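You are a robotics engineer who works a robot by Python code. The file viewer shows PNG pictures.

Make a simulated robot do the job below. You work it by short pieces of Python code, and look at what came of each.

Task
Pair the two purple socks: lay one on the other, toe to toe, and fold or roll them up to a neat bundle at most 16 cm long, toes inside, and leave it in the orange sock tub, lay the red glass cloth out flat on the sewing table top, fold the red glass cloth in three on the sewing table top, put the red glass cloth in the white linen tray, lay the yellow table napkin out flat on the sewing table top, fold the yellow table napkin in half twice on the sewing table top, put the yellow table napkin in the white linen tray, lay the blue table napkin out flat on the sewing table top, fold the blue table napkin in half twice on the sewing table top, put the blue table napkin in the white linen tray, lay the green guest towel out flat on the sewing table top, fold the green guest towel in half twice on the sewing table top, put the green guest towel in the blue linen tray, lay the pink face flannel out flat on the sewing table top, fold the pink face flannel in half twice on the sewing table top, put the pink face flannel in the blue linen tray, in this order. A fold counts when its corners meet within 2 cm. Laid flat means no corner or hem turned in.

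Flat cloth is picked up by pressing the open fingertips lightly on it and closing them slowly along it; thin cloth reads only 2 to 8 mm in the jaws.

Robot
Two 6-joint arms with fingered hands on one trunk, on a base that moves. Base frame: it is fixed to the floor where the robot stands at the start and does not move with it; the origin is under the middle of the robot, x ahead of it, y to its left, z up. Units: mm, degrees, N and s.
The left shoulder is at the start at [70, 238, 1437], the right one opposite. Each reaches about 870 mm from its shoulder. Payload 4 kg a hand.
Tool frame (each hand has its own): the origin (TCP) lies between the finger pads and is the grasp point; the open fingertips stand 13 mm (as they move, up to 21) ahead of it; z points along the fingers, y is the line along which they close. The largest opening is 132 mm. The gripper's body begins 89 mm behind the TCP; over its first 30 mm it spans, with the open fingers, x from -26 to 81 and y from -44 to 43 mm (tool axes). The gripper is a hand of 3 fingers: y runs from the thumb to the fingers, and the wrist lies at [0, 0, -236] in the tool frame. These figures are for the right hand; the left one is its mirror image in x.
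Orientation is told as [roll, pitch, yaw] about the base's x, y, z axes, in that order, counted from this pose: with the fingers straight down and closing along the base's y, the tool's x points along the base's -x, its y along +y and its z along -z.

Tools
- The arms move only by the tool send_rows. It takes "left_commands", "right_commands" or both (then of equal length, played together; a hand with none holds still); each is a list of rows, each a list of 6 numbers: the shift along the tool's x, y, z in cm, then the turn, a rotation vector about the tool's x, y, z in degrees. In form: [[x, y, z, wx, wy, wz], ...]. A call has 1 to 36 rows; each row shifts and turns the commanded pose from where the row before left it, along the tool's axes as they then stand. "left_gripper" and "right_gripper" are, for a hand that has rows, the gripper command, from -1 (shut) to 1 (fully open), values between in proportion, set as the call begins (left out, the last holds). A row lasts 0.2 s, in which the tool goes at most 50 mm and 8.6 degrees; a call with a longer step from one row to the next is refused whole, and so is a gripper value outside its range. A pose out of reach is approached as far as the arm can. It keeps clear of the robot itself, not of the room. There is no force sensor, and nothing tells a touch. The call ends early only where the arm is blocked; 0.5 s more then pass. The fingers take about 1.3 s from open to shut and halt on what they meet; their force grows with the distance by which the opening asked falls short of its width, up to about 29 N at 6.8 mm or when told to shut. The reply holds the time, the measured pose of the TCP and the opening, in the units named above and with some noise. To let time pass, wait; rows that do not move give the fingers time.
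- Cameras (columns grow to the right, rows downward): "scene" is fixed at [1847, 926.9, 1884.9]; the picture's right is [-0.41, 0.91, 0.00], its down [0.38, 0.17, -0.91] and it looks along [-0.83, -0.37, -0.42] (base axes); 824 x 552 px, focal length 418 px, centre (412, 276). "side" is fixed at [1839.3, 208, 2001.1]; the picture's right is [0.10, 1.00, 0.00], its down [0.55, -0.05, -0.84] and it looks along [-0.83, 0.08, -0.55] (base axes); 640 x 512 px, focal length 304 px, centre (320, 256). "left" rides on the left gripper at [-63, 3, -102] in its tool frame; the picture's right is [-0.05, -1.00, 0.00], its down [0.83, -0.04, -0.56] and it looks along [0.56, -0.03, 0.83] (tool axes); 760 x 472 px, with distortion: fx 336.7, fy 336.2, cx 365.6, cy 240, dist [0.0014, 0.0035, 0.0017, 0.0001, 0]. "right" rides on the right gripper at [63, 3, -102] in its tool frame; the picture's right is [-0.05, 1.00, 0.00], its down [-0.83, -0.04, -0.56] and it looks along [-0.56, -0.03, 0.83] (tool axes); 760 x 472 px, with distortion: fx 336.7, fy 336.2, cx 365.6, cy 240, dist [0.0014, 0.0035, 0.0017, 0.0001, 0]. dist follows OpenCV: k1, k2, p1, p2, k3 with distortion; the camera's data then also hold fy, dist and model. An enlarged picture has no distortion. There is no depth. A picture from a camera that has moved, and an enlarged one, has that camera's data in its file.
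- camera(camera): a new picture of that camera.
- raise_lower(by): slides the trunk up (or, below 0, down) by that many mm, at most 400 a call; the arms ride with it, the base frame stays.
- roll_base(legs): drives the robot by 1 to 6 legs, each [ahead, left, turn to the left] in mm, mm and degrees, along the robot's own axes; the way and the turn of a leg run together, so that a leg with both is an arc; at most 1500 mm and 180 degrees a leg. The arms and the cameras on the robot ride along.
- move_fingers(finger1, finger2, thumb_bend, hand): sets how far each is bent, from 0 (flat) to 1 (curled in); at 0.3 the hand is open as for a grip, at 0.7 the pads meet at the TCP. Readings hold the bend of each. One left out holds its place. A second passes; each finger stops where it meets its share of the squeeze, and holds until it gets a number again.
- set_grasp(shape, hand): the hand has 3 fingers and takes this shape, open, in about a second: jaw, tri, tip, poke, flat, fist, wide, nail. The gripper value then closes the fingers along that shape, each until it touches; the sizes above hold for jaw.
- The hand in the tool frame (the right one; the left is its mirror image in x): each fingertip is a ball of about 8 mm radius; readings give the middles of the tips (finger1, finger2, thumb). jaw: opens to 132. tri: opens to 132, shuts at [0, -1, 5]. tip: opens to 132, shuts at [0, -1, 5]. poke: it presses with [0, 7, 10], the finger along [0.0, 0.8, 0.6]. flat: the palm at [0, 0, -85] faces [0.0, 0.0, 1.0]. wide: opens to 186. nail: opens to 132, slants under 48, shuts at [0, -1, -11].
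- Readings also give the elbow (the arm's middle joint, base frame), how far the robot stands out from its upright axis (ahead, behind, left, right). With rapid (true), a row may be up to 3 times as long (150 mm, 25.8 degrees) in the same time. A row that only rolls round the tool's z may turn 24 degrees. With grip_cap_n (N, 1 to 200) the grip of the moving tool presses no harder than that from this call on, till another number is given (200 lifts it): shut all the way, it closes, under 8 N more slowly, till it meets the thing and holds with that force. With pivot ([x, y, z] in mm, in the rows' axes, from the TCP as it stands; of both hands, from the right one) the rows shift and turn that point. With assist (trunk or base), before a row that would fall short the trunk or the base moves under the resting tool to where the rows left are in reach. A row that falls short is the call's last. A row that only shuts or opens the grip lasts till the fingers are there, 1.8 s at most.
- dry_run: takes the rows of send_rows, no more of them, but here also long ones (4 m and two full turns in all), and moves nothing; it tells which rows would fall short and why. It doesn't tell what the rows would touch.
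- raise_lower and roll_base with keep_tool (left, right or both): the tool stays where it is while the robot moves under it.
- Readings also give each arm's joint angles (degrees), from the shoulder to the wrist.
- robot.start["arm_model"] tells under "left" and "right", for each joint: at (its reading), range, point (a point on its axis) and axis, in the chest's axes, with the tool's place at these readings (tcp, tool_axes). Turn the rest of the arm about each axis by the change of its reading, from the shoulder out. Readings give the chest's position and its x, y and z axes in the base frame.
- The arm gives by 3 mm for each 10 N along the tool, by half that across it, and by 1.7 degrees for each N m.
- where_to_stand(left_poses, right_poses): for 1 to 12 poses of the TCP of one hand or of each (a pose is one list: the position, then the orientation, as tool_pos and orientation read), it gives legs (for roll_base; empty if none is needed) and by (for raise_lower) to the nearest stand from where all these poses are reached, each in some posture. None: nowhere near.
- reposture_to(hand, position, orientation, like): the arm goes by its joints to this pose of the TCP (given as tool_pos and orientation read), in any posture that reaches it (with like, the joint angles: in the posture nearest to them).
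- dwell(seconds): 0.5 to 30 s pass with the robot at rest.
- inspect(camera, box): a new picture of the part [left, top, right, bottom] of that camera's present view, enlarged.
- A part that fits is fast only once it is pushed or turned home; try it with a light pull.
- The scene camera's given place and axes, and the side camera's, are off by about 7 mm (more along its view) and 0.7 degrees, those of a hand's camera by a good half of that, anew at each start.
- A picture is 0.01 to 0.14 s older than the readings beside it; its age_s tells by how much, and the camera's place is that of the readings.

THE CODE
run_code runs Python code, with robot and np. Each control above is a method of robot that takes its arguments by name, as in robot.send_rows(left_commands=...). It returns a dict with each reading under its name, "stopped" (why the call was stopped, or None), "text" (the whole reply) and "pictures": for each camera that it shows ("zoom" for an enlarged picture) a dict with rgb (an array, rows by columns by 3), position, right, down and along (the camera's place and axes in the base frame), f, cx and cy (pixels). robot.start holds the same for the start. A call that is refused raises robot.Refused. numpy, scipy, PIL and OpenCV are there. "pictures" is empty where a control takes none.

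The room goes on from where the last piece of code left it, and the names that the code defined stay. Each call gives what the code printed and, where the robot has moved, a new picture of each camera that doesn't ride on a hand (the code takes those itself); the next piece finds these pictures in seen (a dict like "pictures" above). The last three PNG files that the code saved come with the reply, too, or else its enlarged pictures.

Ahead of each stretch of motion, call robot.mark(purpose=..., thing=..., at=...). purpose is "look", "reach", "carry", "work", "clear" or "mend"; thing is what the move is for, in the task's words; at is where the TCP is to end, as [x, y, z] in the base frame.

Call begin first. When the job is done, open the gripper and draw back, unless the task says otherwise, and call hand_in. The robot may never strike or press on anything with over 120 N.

Request:
begin()

```text
The code runs in /workdir/runs/start0.
clock: 0.0
left_tool_pos: [387.3, 359.5, 1129.5]
left_orientation: [0.0, 0.0, -0.1]
left_width: 131.8
left_shape: jaw
left_bend: [0.3, 0.3, 0.3]
left_fingertips: [[-12.0, 74.3, 5.3], [11.8, 73.9, 5.0], [-0.1, -74.7, 4.7]]
left_joint angles: [-31.9, 131.3, 0.0, 125.4, -76.8, 40.9, -48.3]
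left_elbow: [207.3, 479.6, 1599.7]
right_tool_pos: [544.4, -237.5, 1030.9]
right_orientation: [-0.1, 0.1, 0.0]
right_width: 132.3
right_shape: jaw
right_bend: [0.3, 0.3, 0.3]
right_fingertips: [[12.3, 74.9, 5.2], [-12.3, 74.0, 5.2], [0.3, -74.9, 4.2]]
right_joint angles: [27.0, 0.0, 0.0, 87.6, 0.0, -114.5, -90.0]
right_elbow: [241.9, -237.6, 1162.6]
trunk travel left (down, up): [-883.0, 57.0]
robot x, y, heading: [1.3, -2.0, 0.1]
stands out: [583.0, 263.0, 559.0, 322.0]
chest position: [3.8, 1.5, 1435.7]
chest axes: [[1.0, 0.0, -0.0025], [0.0, 1.0, -0.0008], [0.0025, 0.0008, 1.0]]
at 0 s; pictures: scene, side
```

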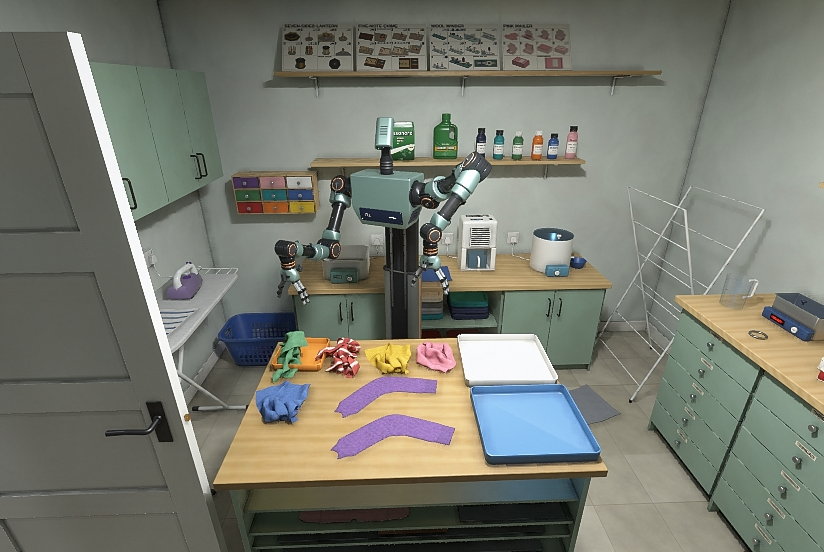

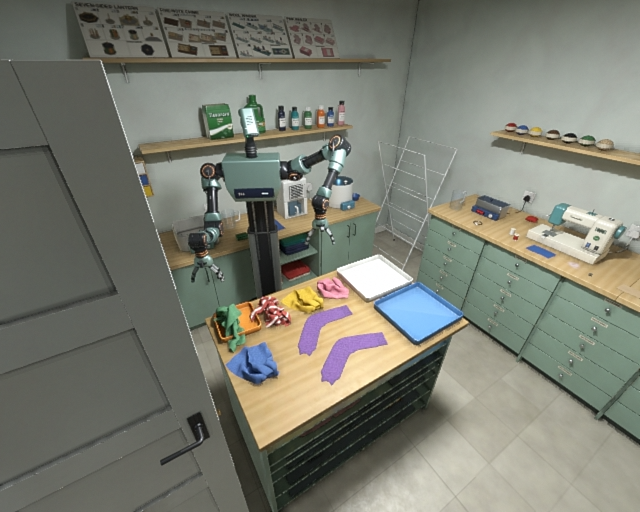

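```python
import numpy as np, cv2, json
from PIL import Image
print(robot.start.keys())
for k,v in robot.start['pictures'].items():
    print(k,{a:(b if a!='rgb' else b.shape) for a,b in v.items()})
print(robot.start['arm_model'])
def save(p,name): Image.fromarray(np.asarray(p['rgb']).astype(np.uint8)).save(name)
z=robot.inspect(camera='scene',box=[200,310,620,500])
print(z.keys(), z['text'])
print({a:(b if a!='rgb' else b.shape) for a,b in z['pictures']['zoom'].items()})
save(z['pictures']['zoom'],'a.png')
l=robot.camera(camera='left'); r=robot.camera(camera='right')
print({a:(b if a!='rgb' else b.shape) for a,b in l['pictures']['left'].items()})
save(l['pictures']['left'],'l.png');save(r['pictures']['right'],'r.png')
```

```text
dict_keys(['stopped', 'text', 'clock', 'left_tool_pos', 'left_orientation', 'left_width', 'left_shape', 'left_bend', 'left_fingertips', 'left_joint angles', 'left_elbow', 'right_tool_pos', 'right_orientation', 'right_width', 'right_shape', 'right_bend', 'right_fingertips', 'right_joint angles', 'right_elbow', 'trunk travel left (down, up)', 'robot x, y, heading', 'stands out', 'chest position', 'chest axes', 'pictures', 'arm_model'])
scene {'position': array([1847. ,  926.9, 1884.9]), 'right': array([-0.4121,  0.9111,  0.    ]), 'down': array([ 0.3805,  0.1721, -0.9086]), 'along': array([-0.8279, -0.3744, -0.4177]), 'f': 418.5, 'cx': 412.0, 'cy': 276.0, 'age_s': 0.045, 'rgb': (552, 824, 3)}
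right {'position': array([ 481.8, -234. , 1134.2]), 'right': array([ 5.150e-02,  9.987e-01, -3.000e-04]), 'down': array([ 0.8309, -0.0427,  0.5549]), 'along': array([ 0.5541, -0.0288, -0.832 ]), 'f': 336.7, 'cx': 365.6, 'cy': 240.0, 'fy': 336.2, 'dist': array([0.0014, 0.0035, 0.0017, 0.0001, 0.    ]), 'model': 'radial', 'age_s': 0.045, 'rgb': (472, 760, 3)}
left {'position': array([ 449.2,  363. , 1231. ]), 'right': array([ 5.160e-02, -9.987e-01,  9.000e-04]), 'down': array([-0.8298, -0.0423,  0.5566]), 'along': array([-0.5558, -0.0296, -0.8309]), 'f': 336.7, 'cx': 365.6, 'cy': 240.0, 'fy': 336.2, 'dist': array([0.0014, 0.0035, 0.0017, 0.0001, 0.    ]), 'model': 'radial', 'age_s': 0.018, 'rgb': (472, 760, 3)}
side {'position': array([1839.3,  208. , 2001.1]), 'right': array([0.0982, 0.9952, 0.    ]), 'down': array([ 0.5472, -0.054 , -0.8353]), 'along': array([-0.8312,  0.082 , -0.5499]), 'f': 303.5, 'cx': 320.0, 'cy': 256.0, 'age_s': 0.035, 'rgb': (512, 640, 3)}
{'left': {'at': [-31.85, 131.32, 0.0, 125.41, -76.76, 40.89, -48.34], 'range': [[-66.0, 170.0], [-23.0, 147.0], [0.0, 0.0], [2.0, 144.0], [-164.0, 164.0], [-115.0, 115.0], [-172.0, 172.0]], 'point': [[66.3, 166.8, 0.7], [66.3, 236.6, 0.8], [99.7, 308.8, 54.9], [203.0, 477.2, 165.3], [275.9, 451.6, 93.8], [381.5, 358.4, -68.0], [381.8, 358.5, -123.0]], 'axis': [[0.0, -1.0, -0.0008], [0.8507, 0.0004, -0.5256], [0.0, 0.0, 0.0], [-0.3947, 0.6607, -0.6384], [-0.4923, 0.4346, 0.7542], [0.6648, 0.747, 0.0035], [-0.0043, -0.0008, 1.0]], 'slides': [False, False, False, False, False, False, False], 'tcp': [382.6, 358.6, -304.4], 'tool_axes': [[-1.0, 0.0001, -0.0043], [0.0001, 1.0, 0.0008], [0.0043, 0.0008, -1.0]]}, 'right': {'at': [26.96, -0.03, 0.0, 87.62, -0.05, -114.48, -90.05], 'range': [[-66.0, 170.0], [-23.0, 147.0],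 [0.0, 0.0], [2.0, 144.0], [-164.0, 164.0], [-115.0, 115.0], [-172.0, 172.0]], 'point': [[66.3, -169.0, 0.5], [66.3, -238.8, 0.4], [110.1, -238.6, -85.2], [239.0, -238.4, -271.3], [343.2, -238.4, -256.2], [538.1, -238.5, -166.5], [538.3, -238.4, -221.5]], 'axis': [[0.0, -1.0, -0.0008], [-0.8902, 0.0003, -0.4556], [0.0, 0.0, 0.0], [0.0002, -1.0, -0.0012], [0.9084, -0.0003, 0.4182], [-0.0001, -1.0, -0.0004], [0.0042, 0.0004, -1.0]], 'slides': [False, False, False, False, False, False, False], 'tcp': [539.1, -238.4, -402.9], 'tool_axes': [[-1.0, -0.0007, -0.0042], [-0.0007, 1.0, 0.0004], [0.0042, 0.0004, -1.0]]}}
dict_keys(['stopped', 'text', '1.96 times; it has an f, cx and cy of its own', 'pictures']) 1.96 times; it has an f, cx and cy of its own
{'position': array([1847. ,  926.9, 1884.9]), 'right': array([-0.4121,  0.9111,  0.    ]), 'down': array([ 0.3805,  0.1721, -0.9086]), 'along': array([-0.8279, -0.3744, -0.4177]), 'f': 821.1, 'cx': 415.9, 'cy': 22.9, 'age_s': 0.045, 'rgb': (552, 824, 3)}
{'position': array([ 449.2,  363. , 1231. ]), 'right': array([ 5.160e-02, -9.987e-01,  9.000e-04]), 'down': array([-0.8298, -0.0423,  0.5566]), 'along': array([-0.5558, -0.0296, -0.8309]), 'f': 336.7, 'cx': 365.6, 'cy': 240.0, 'fy': 336.2, 'dist': array([0.0014, 0.0035, 0.0017, 0.0001, 0.    ]), 'model': 'radial', 'age_s': 0.018, 'rgb': (472, 760, 3)}
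at 0 s; pictures: a.png, l.png, r.png
```

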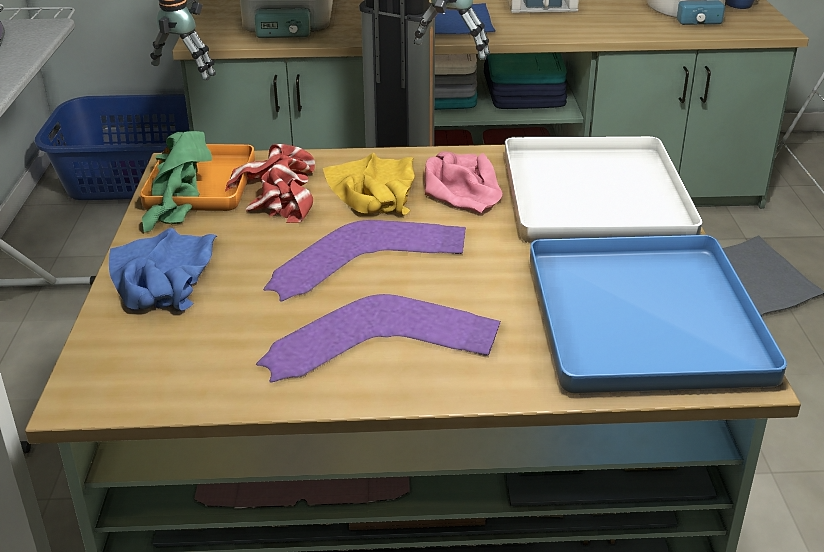

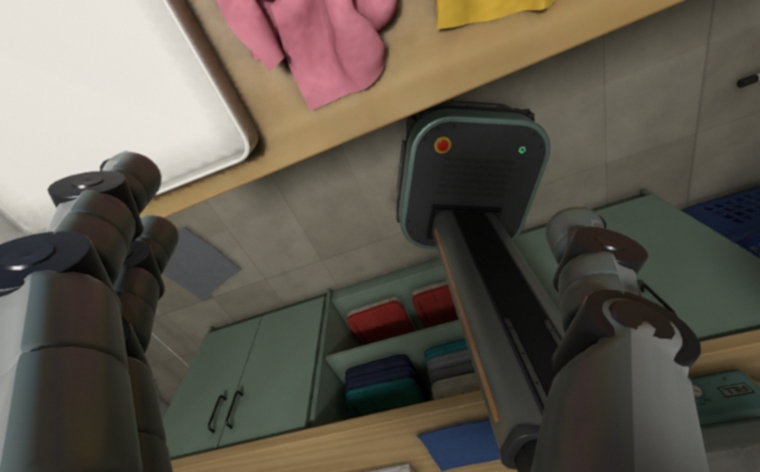

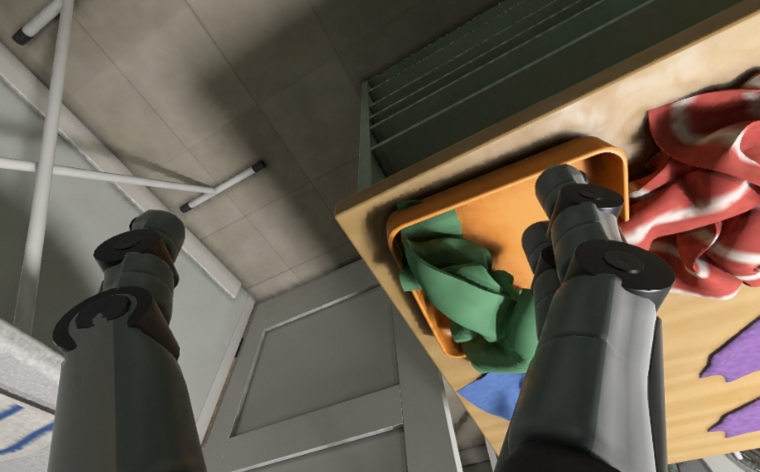

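```python
def ray(p,u,v):
    f=p['f']; fy=p.get('fy',f)
    x=(u-p['cx'])/f; y=(v-p['cy'])/fy
    if 'dist' in p and p['dist'] is not None:
        K=np.array([[f,0,p['cx']],[0,fy,p['cy']],[0,0,1.]])
        x,y=cv2.undistortPoints(np.array([[[u,v]]],float),K,np.array(p['dist'],float))[0,0]
    d=np.array(p['right'])*x+np.array(p['down'])*y+np.array(p['along'])
    return np.array(p['position'],float), d/np.linalg.norm(d)
def onz(p,u,v,z):
    o,d=ray(p,u,v); return o+d*(z-o[2])/d[2]
def tri(*obs):
    A=np.zeros((3,3));b=np.zeros(3);rs=[]
    for p,u,v in obs:
        o,d=ray(p,u,v);M=np.eye(3)-np.outer(d,d);A+=M;b+=M@o;rs.append((o,M))
    X=np.linalg.solve(A,b)
    return X,[round(float(np.linalg.norm(M@(X-o))),1) for o,M in rs]
def proj(p,X):
    X=np.asarray(X,float)-np.array(p['position'])
    z=X@np.array(p['along'])
    return np.stack([p['cx']+p['f']*(X@np.array(p['right']))/z, p['cy']+p.get('fy',p['f'])*(X@np.array(p['down']))/z],-1)
np.set_printoptions(precision=1,suppress=True,linewidth=160)
S0=robot.inspect(camera='scene',box=[200,310,620,500])['pictures']['zoom']
D0=robot.inspect(camera='side',box=[195,240,480,460])['pictures']['zoom']
save(D0,'a.png')
z1=robot.inspect(camera='scene',box=[245,320,385,430])['pictures']['zoom'];save(z1,'b.png')
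z2=robot.inspect(camera='scene',box=[320,335,480,465])['pictures']['zoom'];save(z2,'c.png')
print(D0['rgb'].shape)
```

```text
(512, 640, 3)
at 0 s; pictures: a.png, b.png, c.png
```

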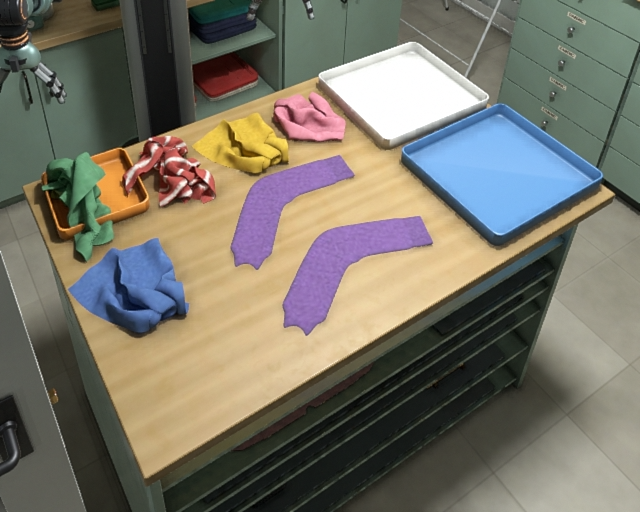

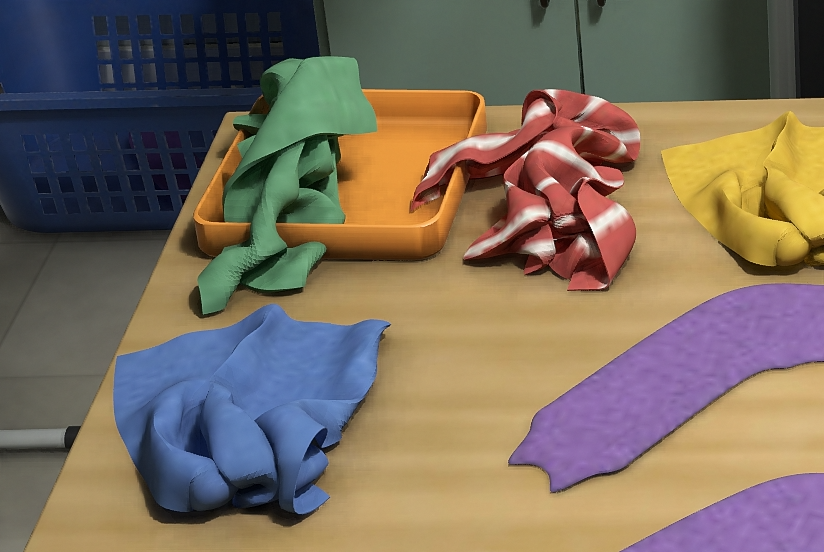

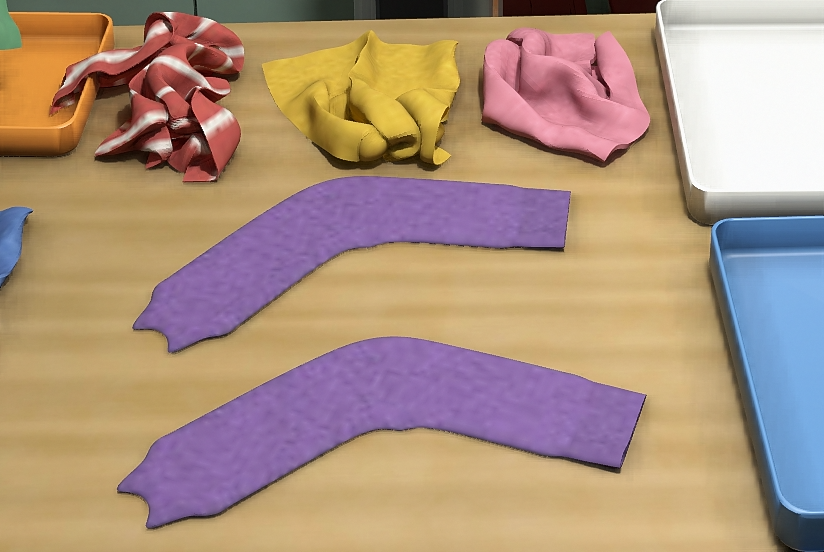

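```python
R0=r['pictures']['right'];L0=l['pictures']['left']
pts={'cFR':((S0,26,431),(D0,146,479)),'cFL':((S0,800,403),(D0,614,194)),
'cNR':((S0,153,153),(D0,24,186),(R0,335,213)),
's1a':((z2,133,328),(D0,236,266)),'s1b':((z2,171,352),(D0,257,269)),'s1c':((z2,570,191),(D0,340,155)),'s1d':((z2,564,248),(D0,355,176)),
's2a':((z2,117,490),(D0,284,327)),'s2b':((z2,148,528),(D0,308,335)),'s2c':((z2,646,395),(D0,421,216)),'s2d':((z2,621,469),(D0,433,244)),
}
for k,v in pts.items(): print(k,*tri(*v))
print(tri((z2,133,328),(D0,236,266),(R0,700,376)))
print(tri((z2,117,490),(D0,284,327),(R0,708,432)))
```

```text
cFR [1300.4   46.   825.6] [5.9, 5.9]
cFL [ 787.6 1091.8  836.4] [2.2, 2.2]
cNR [ 644.  -274.7  838.8] [12.6, 13.0, 1.6]
s1a [911.9 206.2 834.4] [8.4, 8.4]
s1b [921.5 249.1 832.6] [7.8, 7.8]
s1c [606.8 476.6 841.8] [7.2, 7.2]
s1d [681.7 500.  841.5] [6.8, 6.8]
s2a [1060.3  291.2  833.5] [7.2, 7.2]
s2b [1083.6  334.1  837.6] [6.7, 6.7]
s2c [819.9 622.7 843.5] [5.3, 5.3]
s2d [895.1 628.7 839.4] [4.7, 4.7]
(array([921.5, 209. , 845.4]), [9.1, 9.2, 2.2])
(array([1070.4,  292.9,  846.6]), [8.4, 8.5, 3.9])
at 0 s; pictures: none, as the robot has not moved
```

```python
import time
zb=robot.inspect(camera='left',box=[370,70,590,270])['pictures']['zoom'];save(zb,'a.png')
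zc=robot.inspect(camera='right',box=[300,0,660,240])['pictures']['zoom'];save(zc,'b.png')
zf=robot.inspect(camera='scene',box=[270,235,470,320])['pictures']['zoom'];save(zf,'c.png')
for z in (0,100,200,300,400):
    print(z,onz(L0,470,103,z),onz(L0,400,200,z),onz(L0,549,160,z),onz(L0,470,250,z))
print(onz(R0,362,82,0))
```

```text
0 [215.3 -11.9   0. ] [-170.7  189.2    0. ] [  27.7 -357.     0. ] [-404.1 -151.7    0. ]
100 [234.3  18.5 100. ] [-120.3  203.3  100. ] [  61.9 -298.5  100. ] [-334.8 -109.9  100. ]
200 [253.3  49.  200. ] [-70.  217.5 200. ] [  96.2 -240.   200. ] [-265.4  -68.1  200. ]
300 [272.3  79.4 300. ] [-19.6 231.6 300. ] [ 130.4 -181.5  300. ] [-196.1  -26.3  300. ]
400 [291.3 109.9 400. ] [ 30.7 245.7 400. ] [ 164.7 -123.   400. ] [-126.8   15.6  400. ]
[ 650.2 -254.1    0. ]
at 0 s; pictures: a.png, b.png, c.png
```

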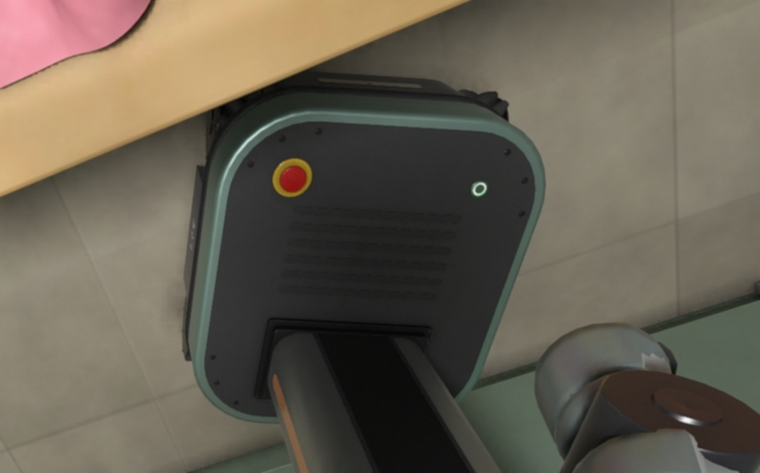

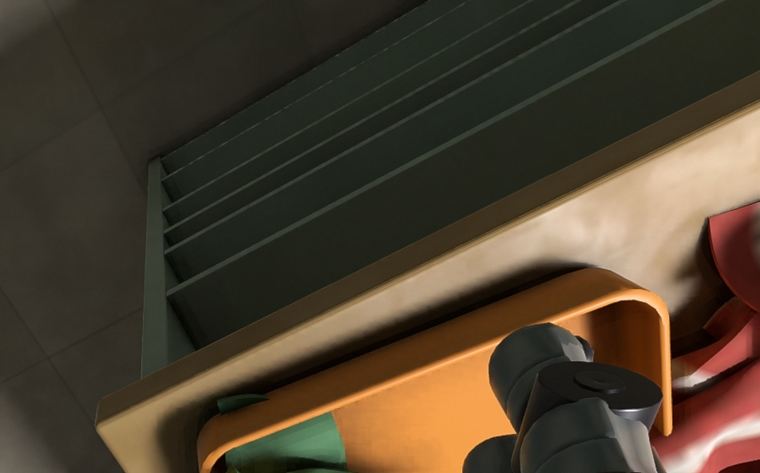

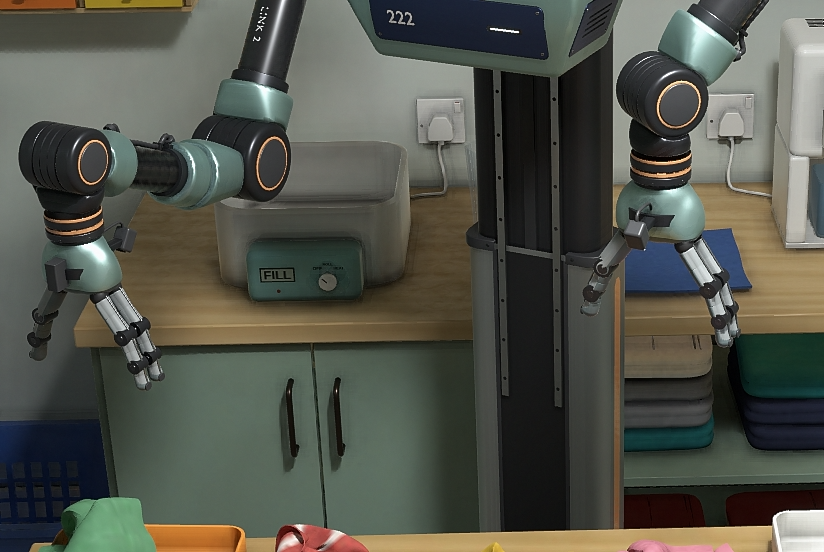

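```python
from scipy.spatial.transform import Rotation as Rot
Rbase=np.diag([-1.,1,-1])
def Rof(o): return Rot.from_euler('xyz',o,degrees=True).as_matrix()@Rbase
def oof(R): return Rot.from_matrix(R@Rbase.T).as_euler('xyz',degrees=True)
st=robot.start
def tips(rd,h): return np.array(rd[h+'_tool_pos'])+np.array(rd[h+'_fingertips'])@Rof(rd[h+'_orientation']).T
def zoomat(cam,X,half=None):
    p=robot.start['pictures'][cam]
    u,v=proj(p,X); H,W=p['rgb'].shape[:2]
    hw=W/12 if half is None else half; hh=hw*H/W
    return robot.inspect(camera=cam,box=[u-hw,v-hh,u+hw,v+hh])['pictures']['zoom']
ims=[];ZT={}
for cam in ('scene','side'):
    row=[]
    for h in ('right','left'):
        T=tips(st,h); z=zoomat(cam,T.mean(0)); ZT[cam,h]=z
        uv=proj(z,T); c=uv.mean(0).astype(int)
        im=cv2.resize(np.ascontiguousarray(z['rgb'][c[1]-90:c[1]+90,c[0]-150:c[0]+110]),None,fx=2,fy=2,interpolation=cv2.INTER_CUBIC)
        o=np.array([c[0]-150,c[1]-90])
        for q in uv: cv2.circle(im,tuple(((q-o)*2).round().astype(int)),3,(255,0,0),-1)
        print(cam,h,o,(uv-o)*2)
        row.append(im)
    ims.append(np.hstack(row))
Image.fromarray(np.vstack(ims)).save('a.png')
```

```text
scene right [262 186] [[431.  192.9]
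 [387.7 220.9]
 [ 86.8 127.8]]
scene left [263 186] [[422.7 221.5]
 [445.3 192.2]
 [ 34.8 127.8]]
side right [169 165] [[425.  158.3]
 [413.7 193.2]
 [ 65.1 193.9]]
side left [169 165] [[411.2 189.9]
 [403.4 163.4]
 [ 90.2 191.6]]
at 0 s; pictures: a.png
```

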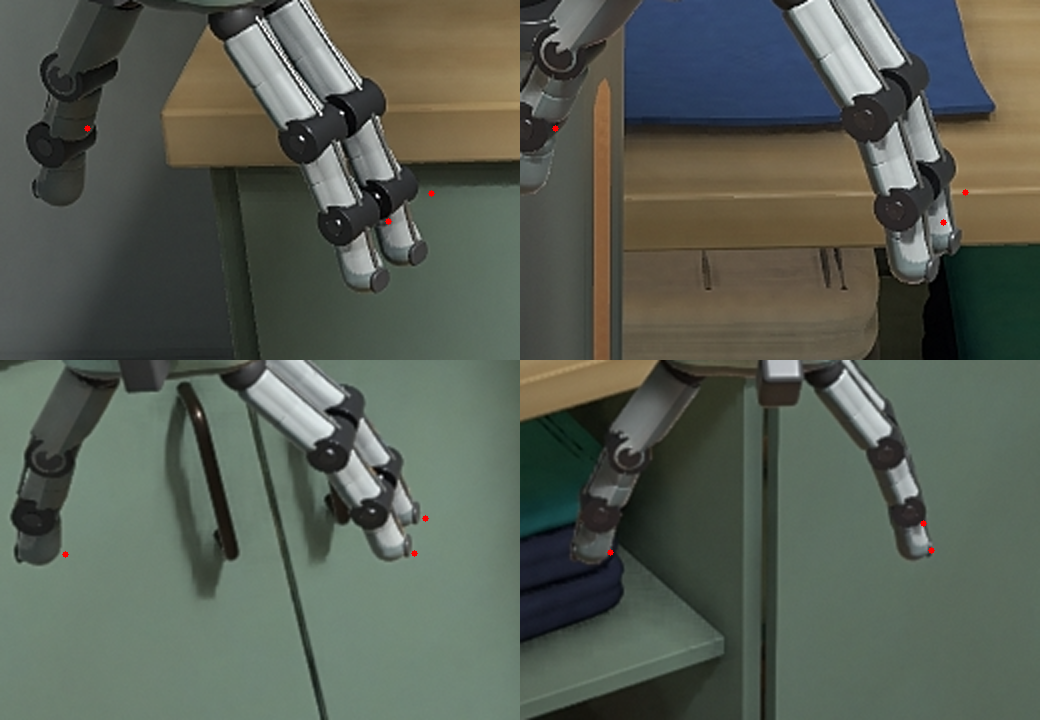

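```python
OBS=[]  # cam, pic, u, v, id, sigma(px of that picture)
KNOWN={}
def light(p): return {k:v for k,v in p.items() if k!='rgb'}
def addtip(cam,h,o,uvs):
    T=tips(st,h)
    for i,q in enumerate(uvs):
        if q is None: continue
        KNOWN[f'tip{h}{i}']=T[i]
        OBS.append((cam,light(ZT[cam,h]),o[0]+q[0]/2,o[1]+q[1]/2,f'tip{h}{i}',2.0))
addtip('scene','right',(262,186),[(404,246),(361,272),(60,183)])
addtip('scene','left',(263,186),[(392,262),(417,236),(6,172)])
addtip('side','right',(169,165),[(401,148),(389,183),(41,184)])
addtip('side','left',(169,165),[(393,183),None,(73,186)])
feat={'cFR':((S0,26,431),(D0,146,479)),'cFL':((S0,800,403),(D0,614,194)),'cNR':((S0,153,153),(D0,24,186))}
for k in ('s1a','s1b','s1c','s1d','s2a','s2b','s2c','s2d'): feat[k]=pts[k]
CR={}
tiles={'scene':[],'side':[]}
for k,(a,b) in feat.items():
    for cam,(p,u,v) in (('scene',a),('side',b)):
        o,d=ray(p,u,v); X=o+d*1500
        z=zoomat(cam,X); c=proj(z,X).round().astype(int)
        im=cv2.resize(np.ascontiguousarray(z['rgb'][c[1]-25:c[1]+25,c[0]-25:c[0]+25]),None,fx=4,fy=4,interpolation=cv2.INTER_CUBIC)
        CR[k,cam]=(light(z),c-25)
        cv2.putText(im,k,(2,14),0,0.5,(255,0,0),1)
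        for t in range(0,200,20):
            cv2.line(im,(t,195),(t,200),(255,255,255),1);cv2.line(im,(0,t),(5,t),(255,255,255),1)
        cv2.drawMarker(im,(100,100),(255,0,0),cv2.MARKER_CROSS,8,1)
        tiles[cam].append(im)
for cam in tiles:
    t=tiles[cam]+[np.zeros((200,200,3),np.uint8)]
    Image.fromarray(np.vstack([np.hstack(t[i*4:i*4+4]) for i in range(3)])).save(cam+'_t.png')
```

```text
at 0 s; pictures: scene_t.png, side_t.png
```

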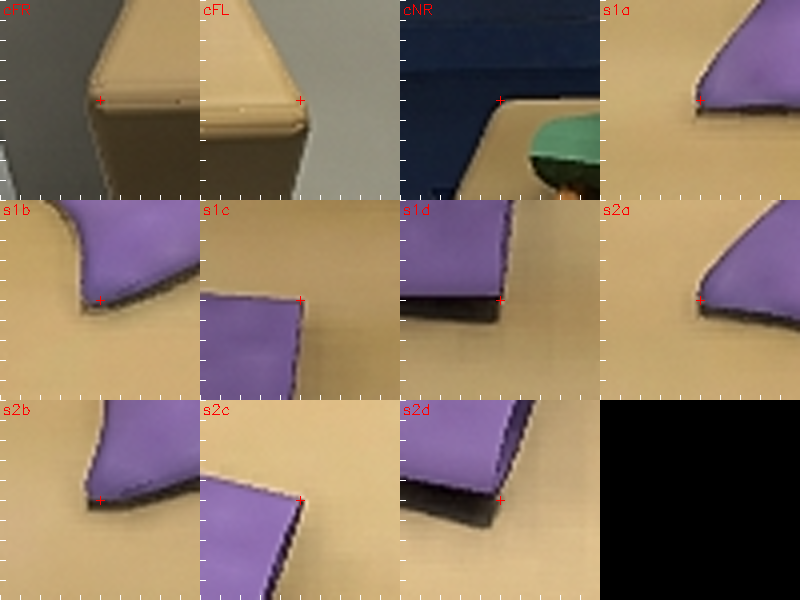

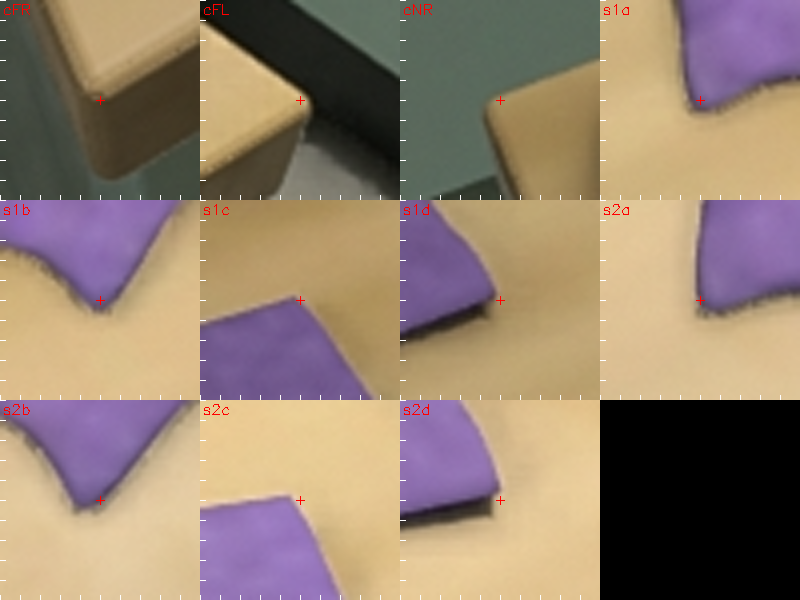

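```python
from scipy.optimize import least_squares
pk={'scene':{'cFR':(86,100),'cFL':(110,120),'cNR':(99,100),'s1a':(95,107),'s1b':(85,106),'s1c':(103,101),'s1d':(100,96),'s2a':(97,108),'s2b':(88,101),'s2c':(102,100),'s2d':(97,93)},
'side':{'cFR':(93,97),'cFL':(114,101),'cNR':(83,105),'s1a':(93,110),'s1b':(101,110),'s1c':(97,96),'s1d':(97,95),'s2a':(100,113),'s2b':(79,111),'s2c':(91,96),'s2d':(100,90)}}
for cam in pk:
    for k,q in pk[cam].items():
        p,o=CR[k,cam]; OBS.append((cam,p,o[0]+(q[0]+.5)/4-.5,o[1]+(q[1]+.5)/4-.5,k,1.0))
OBS.append(('right',light(zc),94,424,'cNR',3.0))
PLANE={'cFR':(0,0.7),'cFL':(0,0.7),'cNR':(0,0.7),'s1a':(3,1),'s1b':(3,1),'s2a':(3,1),'s2b':(3,1),'s1c':(6,2),'s1d':(6,2),'s2c':(6,2),'s2d':(6,2)}
CAMS=['scene','side','left','right']
CAL={c:np.zeros(6) for c in CAMS}
def corr(p,cam,x=None):
    x=CAL[cam] if x is None else x
    R=np.array([p['right'],p['down'],p['along']],float).T
    U,_,Vt=np.linalg.svd(R);R=U@Vt
    R2=R@Rot.from_rotvec(np.radians(x[:3])).as_matrix()
    q=dict(p);q['position']=np.array(p['position'],float)+R@x[3:];q['right'],q['down'],q['along']=R2.T
    return q
def undist(p,u,v):
    if p.get('dist') is None: return u,v
    K=np.array([[p['f'],0,p['cx']],[0,p['fy'],p['cy']],[0,0,1.]])
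    return cv2.undistortPoints(np.array([[[u,v]]],float),K,np.array(p['dist'],float),P=K)[0,0]
ZT_prior=[835,30]
def BA(verbose=True):
    global ZTAB,PT
    ids=sorted({o[4] for o in OBS if o[4] not in KNOWN})
    X0=[]
    for k in ids:
        ob=[(corr(o[1],o[0]),o[2],o[3]) for o in OBS if o[4]==k]
        X0.append(tri(*ob)[0] if len(ob)>1 else onz(*ob[0],835))
    und=[np.array(undist(o[1],o[2],o[3])) for o in OBS]
    x0=np.r_[np.concatenate([CAL[c] for c in CAMS]),835,np.ravel(X0)]
    def res(x,ret=False):
        C={c:x[6*i:6*i+6] for i,c in enumerate(CAMS)};zt=x[24];P=dict(zip(ids,x[25:].reshape(-1,3)));P.update(KNOWN)
        r=[]
        for o,uv in zip(OBS,und): r+=list((proj(corr(o[1],o[0],C[o[0]]),P[o[4]])-uv)/o[5])
        if ret: return np.array(r).reshape(-1,2)
        for c in CAMS:
            s=1 if c in('scene','side') else .6
            r+=list(C[c]/(s*np.array([.5,.5,.5,5,5,8])))
        for k,(dz,s) in PLANE.items():
            if k in ids: r.append((P[k][2]-zt-dz)/s)
        a=P['cFL']-P['cFR'];b=P['cNR']-P['cFR'];r.append(a@b/np.linalg.norm(a)/1.0)
        r.append((zt-ZT_prior[0])/ZT_prior[1])
        return np.array(r)
    s=least_squares(res,x0,loss='soft_l1',f_scale=2)
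    for i,c in enumerate(CAMS): CAL[c]=s.x[6*i:6*i+6]
    ZTAB=s.x[24];PT=dict(zip(ids,s.x[25:].reshape(-1,3)))
    cov=np.linalg.inv(s.jac.T@s.jac)
    if verbose:
        print('zt',ZTAB,'+-',cov[24,24]**.5,'rms',np.sqrt((res(s.x,True)**2).mean()))
        for c in CAMS: print(c,np.round(CAL[c],2).tolist())
    return res(s.x,True)
rr=BA()
for k,v in PT.items(): print(k,v)
a=PT['cFL']-PT['cFR'];b=PT['cFR']-PT['cNR'];print(np.linalg.norm(a),np.linalg.norm(b),np.degrees(np.arctan2(b[1],b[0])),np.degrees(np.arctan2(a[1],a[0]))-90)
print(np.abs(rr).max(1))
```

```text
zt 848.8422181580066 +- 1.58628473051714 rms 0.2688478887760606
scene [0.55, 0.31, 0.34, 0.64, 1.19, -5.87]
side [-0.04, 0.26, -0.22, 0.33, 1.1, 4.31]
left [-0.0, -0.0, -0.0, -0.0, -0.0, 0.0]
right [0.01, 0.16, 0.01, 3.0, -0.14, 0.59]
cFL [ 796.1 1095.4  848.9]
cFR [1304.7   56.3  849.1]
cNR [ 641.6 -268.5  848.7]
s1a [919.3 214.  851.5]
s1b [931.6 257.2 852.1]
s1c [610.8 483.3 854.6]
s1d [686.3 505.8 855.5]
s2a [1067.5  298.5  851.4]
s2b [1087.5  337.3  851.8]
s2c [822.1 626.7 854.5]
s2d [900.4 632.8 855.5]
1156.8973413653302 738.373824121327 26.09766002154759 26.079456686459054
[0.3 0.2 0.3 0.2 0.6 0.  0.4 0.4 0.3 0.5 0.2 0.4 0.1 0.2 0.5 0.4 0.1 0.2 0.4 0.1 0.2 0.2 0.5 0.2 0.5 0.4 0.4 0.1 0.2 0.4 0.2 0.4 0.2 0.5]
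at 0 s; pictures: none, as the robot has not moved
```

```python
TH=26.09
RT=Rot.from_euler('z',TH,degrees=True).as_matrix()
OT=np.array([641.6,-268.5,849.0])
def t2b(p): return np.asarray(p,float)@RT.T+OT
def b2t(p): return (np.asarray(p,float)-OT)@RT
def tocam(p,cam):
    q=corr(p,cam);q['position']=b2t(q['position'])
    for k in('right','down','along'): q[k]=RT.T@q[k]
    return q
def shot(cam): return tocam(robot.camera(camera=cam)['pictures'][cam],cam)
FULL={c:tocam(robot.start['pictures'][c],c) for c in('scene','side')}
def zoomT(cam,P,margin=3,full=None):
    p=FULL[cam] if full is None else full
    uv=proj(p,P);lo=uv.min(0)-margin;hi=uv.max(0)+margin
    H,W=p['rgb'].shape[:2]
    lo=np.maximum(lo,0);hi=np.minimum(hi,[W,H])
    return tocam(robot.inspect(camera=cam,box=[float(lo[0]),float(lo[1]),float(hi[0]),float(hi[1])])['pictures']['zoom'],cam)
def projd(p,X):
    uv=proj(p,X)
    if p.get('dist') is not None:
        k1,k2,p1,p2,k3=p['dist'];x=(uv[...,0]-p['cx'])/p['f'];y=(uv[...,1]-p['cy'])/p['fy'];r2=x*x+y*y
        g=1+k1*r2+k2*r2**2
        uv=np.stack([p['cx']+p['f']*(x*g+2*p1*x*y+p2*(r2+2*x*x)),p['cy']+p['fy']*(y*g+p1*(r2+2*y*y)+2*p2*x*y)],-1)
    return uv
def warp(p,box,s,z=2):
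    # picture as the scene camera sees it: right = +y(table), down = +x(table)
    x0,x1,y0,y1=box
    xs=np.arange(x0,x1,1/s);ys=np.arange(y0,y1,1/s)
    G=np.stack(np.broadcast_arrays(xs[:,None],ys[None,:],float(z)),-1)
    uv=projd(p,G).astype(np.float32)
    bad=((G-p['position'])@p['along'])<10
    uv[bad]=-100
    return cv2.remap(np.ascontiguousarray(p['rgb']),uv[...,0],uv[...,1],cv2.INTER_CUBIC)
def grid(im,box,s,step=50):
    x0,x1,y0,y1=box;im=im.copy()
    for x in range(int(np.ceil(x0/step)*step),int(x1),step):
        r=int(round((x-x0)*s));cv2.putText(im,str(x),(1,r+4),0,0.4,(0,0,0),3);cv2.putText(im,str(x),(1,r+4),0,0.4,(255,255,255),1)
        for y in range(int(np.ceil(y0/step)*step),int(y1),step):
            cv2.drawMarker(im,(int(round((y-y0)*s)),r),(0,0,0),cv2.MARKER_CROSS,5,1)
    for y in range(int(np.ceil(y0/step)*step),int(y1),step):
        c=int(round((y-y0)*s));cv2.putText(im,str(y),(c-12,11),0,0.4,(0,0,0),3);cv2.putText(im,str(y),(c-12,11),0,0.4,(255,255,255),1)
    return im
def ortho(box,s=2,cam='scene',z=2,tile=380):
    x0,x1,y0,y1=box
    nx=int(np.ceil((x1-x0)/tile));ny=int(np.ceil((y1-y0)/(tile*1.2)))
    out=None
    for i in range(nx):
        for j in range(ny):
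            a,b=x0+(x1-x0)*i/nx,x0+(x1-x0)*(i+1)/nx;c,d=y0+(y1-y0)*j/ny,y0+(y1-y0)*(j+1)/ny
            p=zoomT(cam,np.array([[a,c,z],[a,d,z],[b,c,z],[b,d,z]],float))
            w=warp(p,box,s,z)
            if out is None: out=w.copy()
            sl=(slice(int((a-x0)*s),int(np.ceil((b-x0)*s))),slice(int((c-y0)*s),int(np.ceil((d-y0)*s))))
            out[sl]=w[sl]
    return out
def top(box,s=2,cam='scene',z=2,name='top.png',step=50):
    im=ortho(box,s,cam,z);Image.fromarray(grid(im,box,s,step)).save(name);return im
BOXA=(-80,760,-30,1190)
imA=top(BOXA,1.0)
imA2=top(BOXA,1.0,'side',name='top2.png')
print('robot',b2t([1.3,-2,0]))
for k,v in PT.items(): print(k,b2t(v))
```

```text
robot [-457.9  520.9 -849. ]
cFL [ 738.5 1157.    -0.1]
cFR [738.3   0.1   0.1]
cNR [-0.1 -0.  -0.3]
s1a [461.6 311.3   2.5]
s1b [491.6 344.6   3.1]
s1c [302.9 688.7   5.6]
s1d [380.7 675.7   6.5]
s2a [631.8 321.9   2.4]
s2b [666.9 348.    2.8]
s2c [555.8 724.5   5.5]
s2d [628.8 695.6   6.5]
at 0 s; pictures: top.png, top2.png
```

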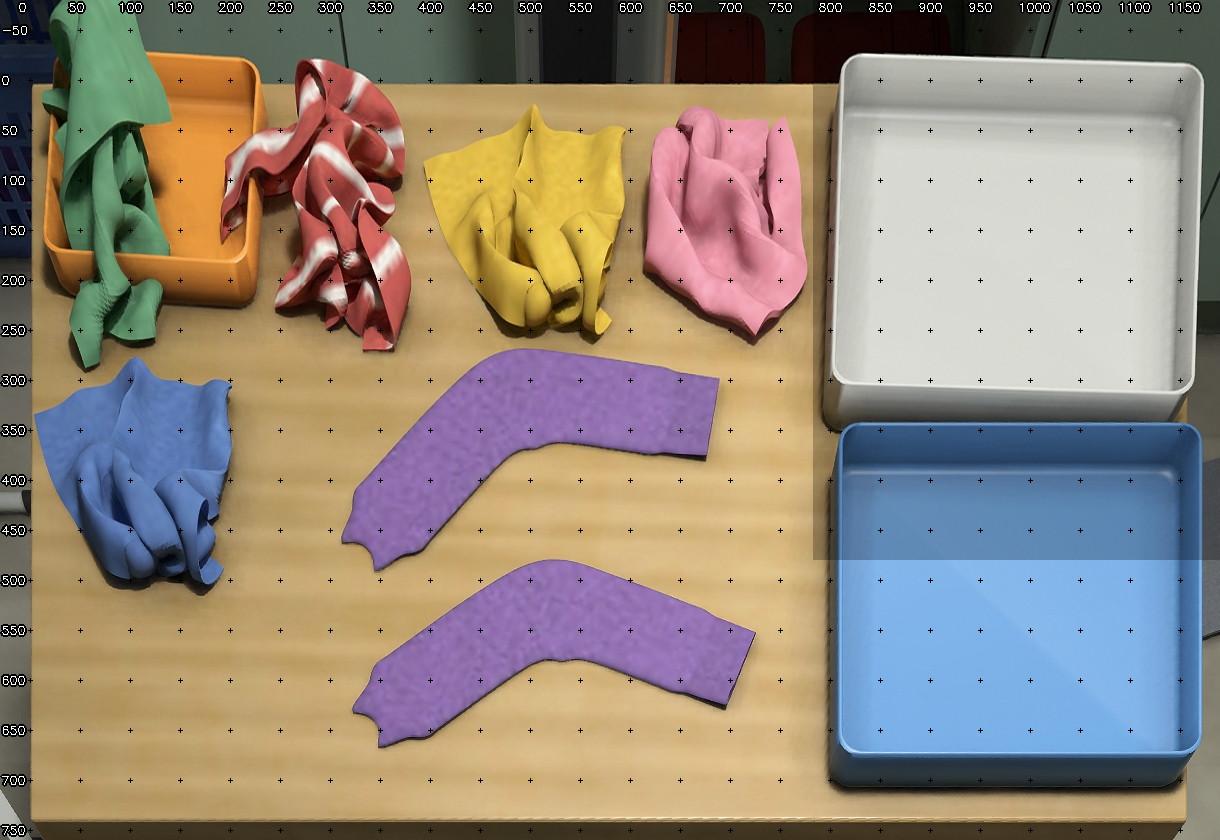

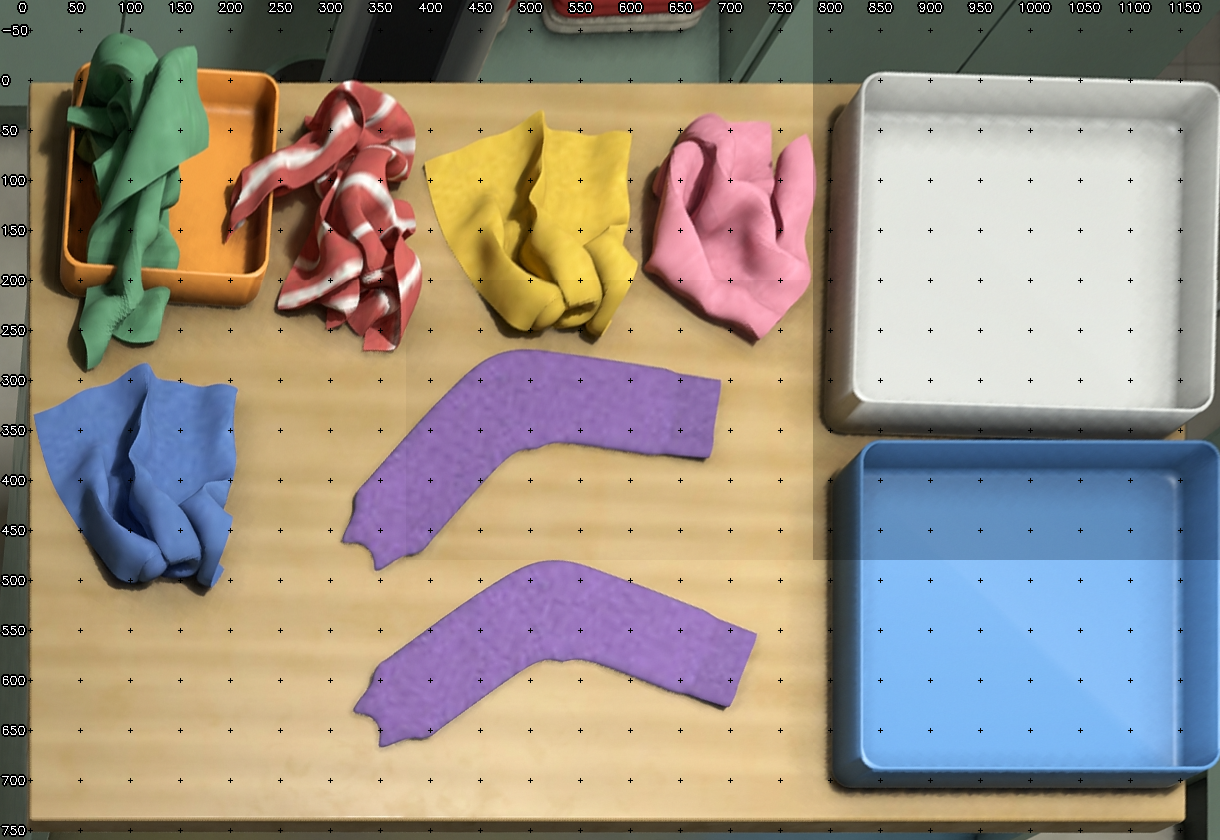

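```python
AM=robot.start['arm_model']
def unit(v): v=np.asarray(v,float);return v/np.linalg.norm(v)
def rv(ax,deg): return Rot.from_rotvec(unit(ax)*np.radians(deg)).as_matrix()
JI=[0,1,3,4,5,6]
class Arm:
    def __init__(s,h):
        m=AM[h];s.h=h;s.q0=np.array(m['at'])[JI];s.rng=np.array(m['range'])[JI]
        s.P=np.array(m['point'])[JI];s.A=np.array([unit(m['axis'][i]) for i in JI]);s.tcp=np.array(m['tcp'])
        R=np.array(m['tool_axes']).T;U,_,V=np.linalg.svd(R);s.R=U@V
        s.K=[np.array([[0,-a[2],a[1]],[a[2],0,-a[0]],[-a[1],a[0],0]]) for a in s.A];s.K2=[k@k for k in s.K]
    def fk(s,q):
        R=np.eye(3);t=np.zeros(3);P=[];A=[]
        d=np.radians(q-s.q0)
        for i in range(6):
            P.append(R@s.P[i]+t);A.append(R@s.A[i])
            Ri=np.eye(3)+np.sin(d[i])*s.K[i]+(1-np.cos(d[i]))*s.K2[i]
            t=t+R@(s.P[i]-Ri@s.P[i]);R=R@Ri
        return R@s.tcp+t,R@s.R,np.array(P),np.array(A)
    def ik(s,p,R,q,it=60):
        q=np.array(q,float)
        for k in range(it):
            p1,R1,P,A=s.fk(q)
            e=np.r_[p-p1,200*Rot.from_matrix(R@R1.T).as_rotvec()]
            if np.linalg.norm(e)<0.05: break
            J=np.vstack([np.cross(A,p1-P).T,200*A.T])
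            dq=np.degrees(J.T@np.linalg.solve(J@J.T+np.eye(6)*25,e))
            m=np.abs(dq).max()
            if m>20: dq*=20/m
            q=np.clip(q+dq,s.rng[:,0],s.rng[:,1])
        return q,np.linalg.norm(e),P
ARM={h:Arm(h) for h in('left','right')}
SG={'left':1,'right':-1}
def HR(h,tilt=0,az=0,spin=0,roll=0):
    """hand orientation in table frame. mirror-symmetric angles: az>0 points the fingers inward;
    tilt leans the fingers from straight down toward az; spin turns about the fingers; roll>0 lowers the thumb"""
    s=SG[h]
    R0=Rbase if h=='left' else rv([0,0,1],180)@Rbase
    return rv([0,0,1],-s*az)@rv([1,0,0],s*roll)@rv([0,1,0],-tilt)@rv([0,0,1],-s*spin)@R0
QA=np.array([45,10,70,0,-80,90.])
def solve(h,p,R,stand,q=None):
    # stand: x,y (table frame of the chest), heading, chest height over the table
    Rc=rv([0,0,1],stand[2]);c=np.array([stand[0],stand[1],stand[3]])
    if q is None: q=QN[h]
    q,e,P=ARM[h].ik(Rc.T@(np.asarray(p,float)-c),Rc.T@R,q)
    return q,e,P@Rc.T+c
QN={'right':np.array([45,10,70,0,-80,90.]),'left':np.array([45,10,70,0,-80,-90.])}
for h in ARM:
    for q in ([45,10,70,0,-80,90],[45,10,70,0,-80,-90],[45,10,70,0,80,-90],[45,10,70,0,80,90]):
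        p,R,P,A=ARM[h].fk(np.array(q,float));print(h,q,p,oof(R))
```

```text
left [45, 10, 70, 0, -80, 90] [ 741.5  356.4 -283. ] [  8.7 -35.3   2.1]
left [45, 10, 70, 0, -80, -90] [ 741.5  356.5 -283. ] [  -8.7   35.3 -177.9]
left [45, 10, 70, 0, 80, -90] [548.4 280.2 133.8] [-172.6  -15.5    5.2]
left [45, 10, 70, 0, 80, 90] [548.4 280.1 133.8] [ 172.6   15.5 -174.8]
right [45, 10, 70, 0, -80, 90] [ 741.6 -358.2 -283.5] [  8.6  35.3 177.8]
right [45, 10, 70, 0, -80, -90] [ 741.6 -358.3 -283.5] [ -8.6 -35.3  -2.2]
right [45, 10, 70, 0, 80, -90] [ 548.5 -282.6  133.4] [-172.7   15.5  174.8]
right [45, 10, 70, 0, 80, 90] [ 548.6 -282.5  133.4] [172.7 -15.5  -5.2]
at 0 s; pictures: none, as the robot has not moved
```

```python
QN['left']=np.array([45,10,70,0,-80,90.])
for hh in (250,300,350,400,450):
    for t in (0,15,25,35,45,55):
        ok=[]
        for x in range(0,660,10):
            q,e,P=solve('right',[x,520-170,12],HR('right',t),(-280,520,0,hh))
            if e<1 and q[2]>12:
                el=P[2];w=P[4]
                c=min((max(0,pp[2])-55 if pp[0]>0 else np.hypot(pp[0],max(pp[2],0))-55) for pp in np.linspace(el,w,8))
                if c>15: ok.append(x)
        print(hh,t,(ok[0],ok[-1]) if ok else None,end=' | ')
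    print()
```

```text
250 0 (390, 420) | 250 15 (380, 480) | 250 25 (430, 520) | 250 35 (470, 550) | 250 45 (520, 580) | 250 55 (550, 600) | 
300 0 (360, 410) | 300 15 (340, 470) | 300 25 (230, 510) | 300 35 (260, 540) | 300 45 (290, 570) | 300 55 (300, 590) | 
350 0 (330, 410) | 350 15 (180, 470) | 350 25 (220, 500) | 350 35 (250, 540) | 350 45 (260, 560) | 350 55 (270, 580) | 
400 0 (270, 400) | 400 15 (160, 460) | 400 25 (190, 490) | 400 35 (220, 520) | 400 45 (230, 540) | 400 55 (230, 560) | 
450 0 (80, 380) | 450 15 (130, 440) | 450 25 (160, 480) | 450 35 (180, 500) | 450 45 (180, 520) | 450 55 (160, 530) |
at 0 s; pictures: none, as the robot has not moved
```

```python
from scipy.spatial.transform import Slerp
from scipy.interpolate import PchipInterpolator
RD=dict(robot.start)
CMD={}
def pose(h,rd=None):
    rd=RD if rd is None else rd
    return b2t(rd[h+'_tool_pos']),RT.T@Rof(rd[h+'_orientation'])
def tipsT(h,rd=None):
    rd=RD if rd is None else rd
    p,R=pose(h,rd);return p+np.array(rd[h+'_fingertips'])@R.T
def stand():
    c=b2t(RD['chest position']);return (c[0],c[1],RD['robot x, y, heading'][2]-TH,c[2])
def upd(r,reset=()):
    for k,v in r.items():
        if k!='pictures': RD[k]=v
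    for h in reset: CMD[h]=pose(h)
    if r.get('stopped'): print('STOPPED:',r['stopped'])
    return r
BOTH=('left','right')
upd({},BOTH)
def show(hs=BOTH):
    for h in hs:
        p,R=pose(h);e=p-CMD[h][0]
        print(h,'tcp',p,'err',e,'ang %.1f'%np.degrees(np.linalg.norm(Rot.from_matrix(R@CMD[h][1].T).as_rotvec())),'w',RD[h+'_width'],'tipz',tipsT(h)[:,2]-8,'q',np.array(RD[h+'_joint angles'])[JI].round())
    print('stand',np.array(stand()),'t',RD['clock'])
def mark(purpose,thing,at): robot.mark(purpose=purpose,thing=thing,at=[float(x) for x in t2b(at).round()])
def drive(x,y,hd=0,keep=None):
    bx,by,bh=RD['robot x, y, heading'];c=b2t([bx,by,0])[:2];a=bh-TH
    d=(rv([0,0,1],-a)@np.r_[np.array([x,y])-c,0])[:2];th=np.radians(hd-a)
    if abs(th)>1e-3: d=(rv([0,0,1],-np.degrees(th)/2)@np.r_[d,0])[:2]*(th/2)/np.sin(th/2)
    kw={} if keep is None else {'keep_tool':keep}
    r=upd(robot.roll_base(legs=[[float(d[0]),float(d[1]),float(np.degrees(th))]],**kw),BOTH)
    return r
def trunk(hh,keep=None):
    kw={} if keep is None else {'keep_tool':keep}
    return upd(robot.raise_lower(by=float(hh-stand()[3]),**kw),BOTH)
print(b2t(onz(corr(zc,'right'),150,162,0)), b2t(onz(corr(D0,'side'),519,386,0)))
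mark('reach','purple socks',[300,520,200])
r=drive(-284,525,0);print(r['text']);show()
```

```text
[  18.4   15.  -849. ] [ 687.5 1136.6 -849. ]
clock: 2.3
left_tool_pos: [341.4, 575.2, 1128.7]
left_orientation: [-0.1, 0.2, 26.2]
left_width: 131.8
left_shape: jaw
left_bend: [0.3, 0.3, 0.3]
left_fingertips: [[-12.0, 74.3, 5.3], [11.8, 73.9, 5.0], [-0.1, -74.7, 4.7]]
left_joint angles: [-32.0, 131.5, 0.0, 125.3, -76.6, 40.8, -48.5]
left_elbow: [129.2, 599.1, 1599.4]
right_tool_pos: [745.5, 107.9, 1029.4]
right_orientation: [0.0, 0.2, 26.2]
right_width: 132.3
right_shape: jaw
right_bend: [0.3, 0.3, 0.3]
right_fingertips: [[12.3, 74.9, 5.2], [-12.3, 74.0, 5.2], [0.3, -74.9, 4.2]]
right_joint angles: [27.1, 0.0, 0.0, 87.5, -0.1, -114.5, -90.1]
right_elbow: [472.4, -27.2, 1164.0]
trunk travel left (down, up): [-883.0, 57.0]
robot x, y, heading: [154.8, 79.2, 26.2]
stands out: [585.0, 265.0, 560.0, 322.0]
chest position: [156.6, 83.3, 1436.8]
chest axes: [[0.8973, 0.4414, -0.004], [-0.4414, 0.8973, -0.0013], [0.003, 0.0029, 1.0]]
left tcp [101.4 889.8 279.7] err [0. 0. 0.] ang 0.0 w 131.8 tipz [266.2 266.6 267.1] q [-32. 132. 125. -77.  41. -48.]
right tcp [258.8 292.4 180.4] err [0. 0. 0.] ang 0.0 w 132.3 tipz [167.2 167.2 168.2] q [  27.    0.   88.   -0. -114.  -90.]
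stand [-280.9  529.2    0.1  587.8] t 2.3
at 2 s; pictures: scene, side
```

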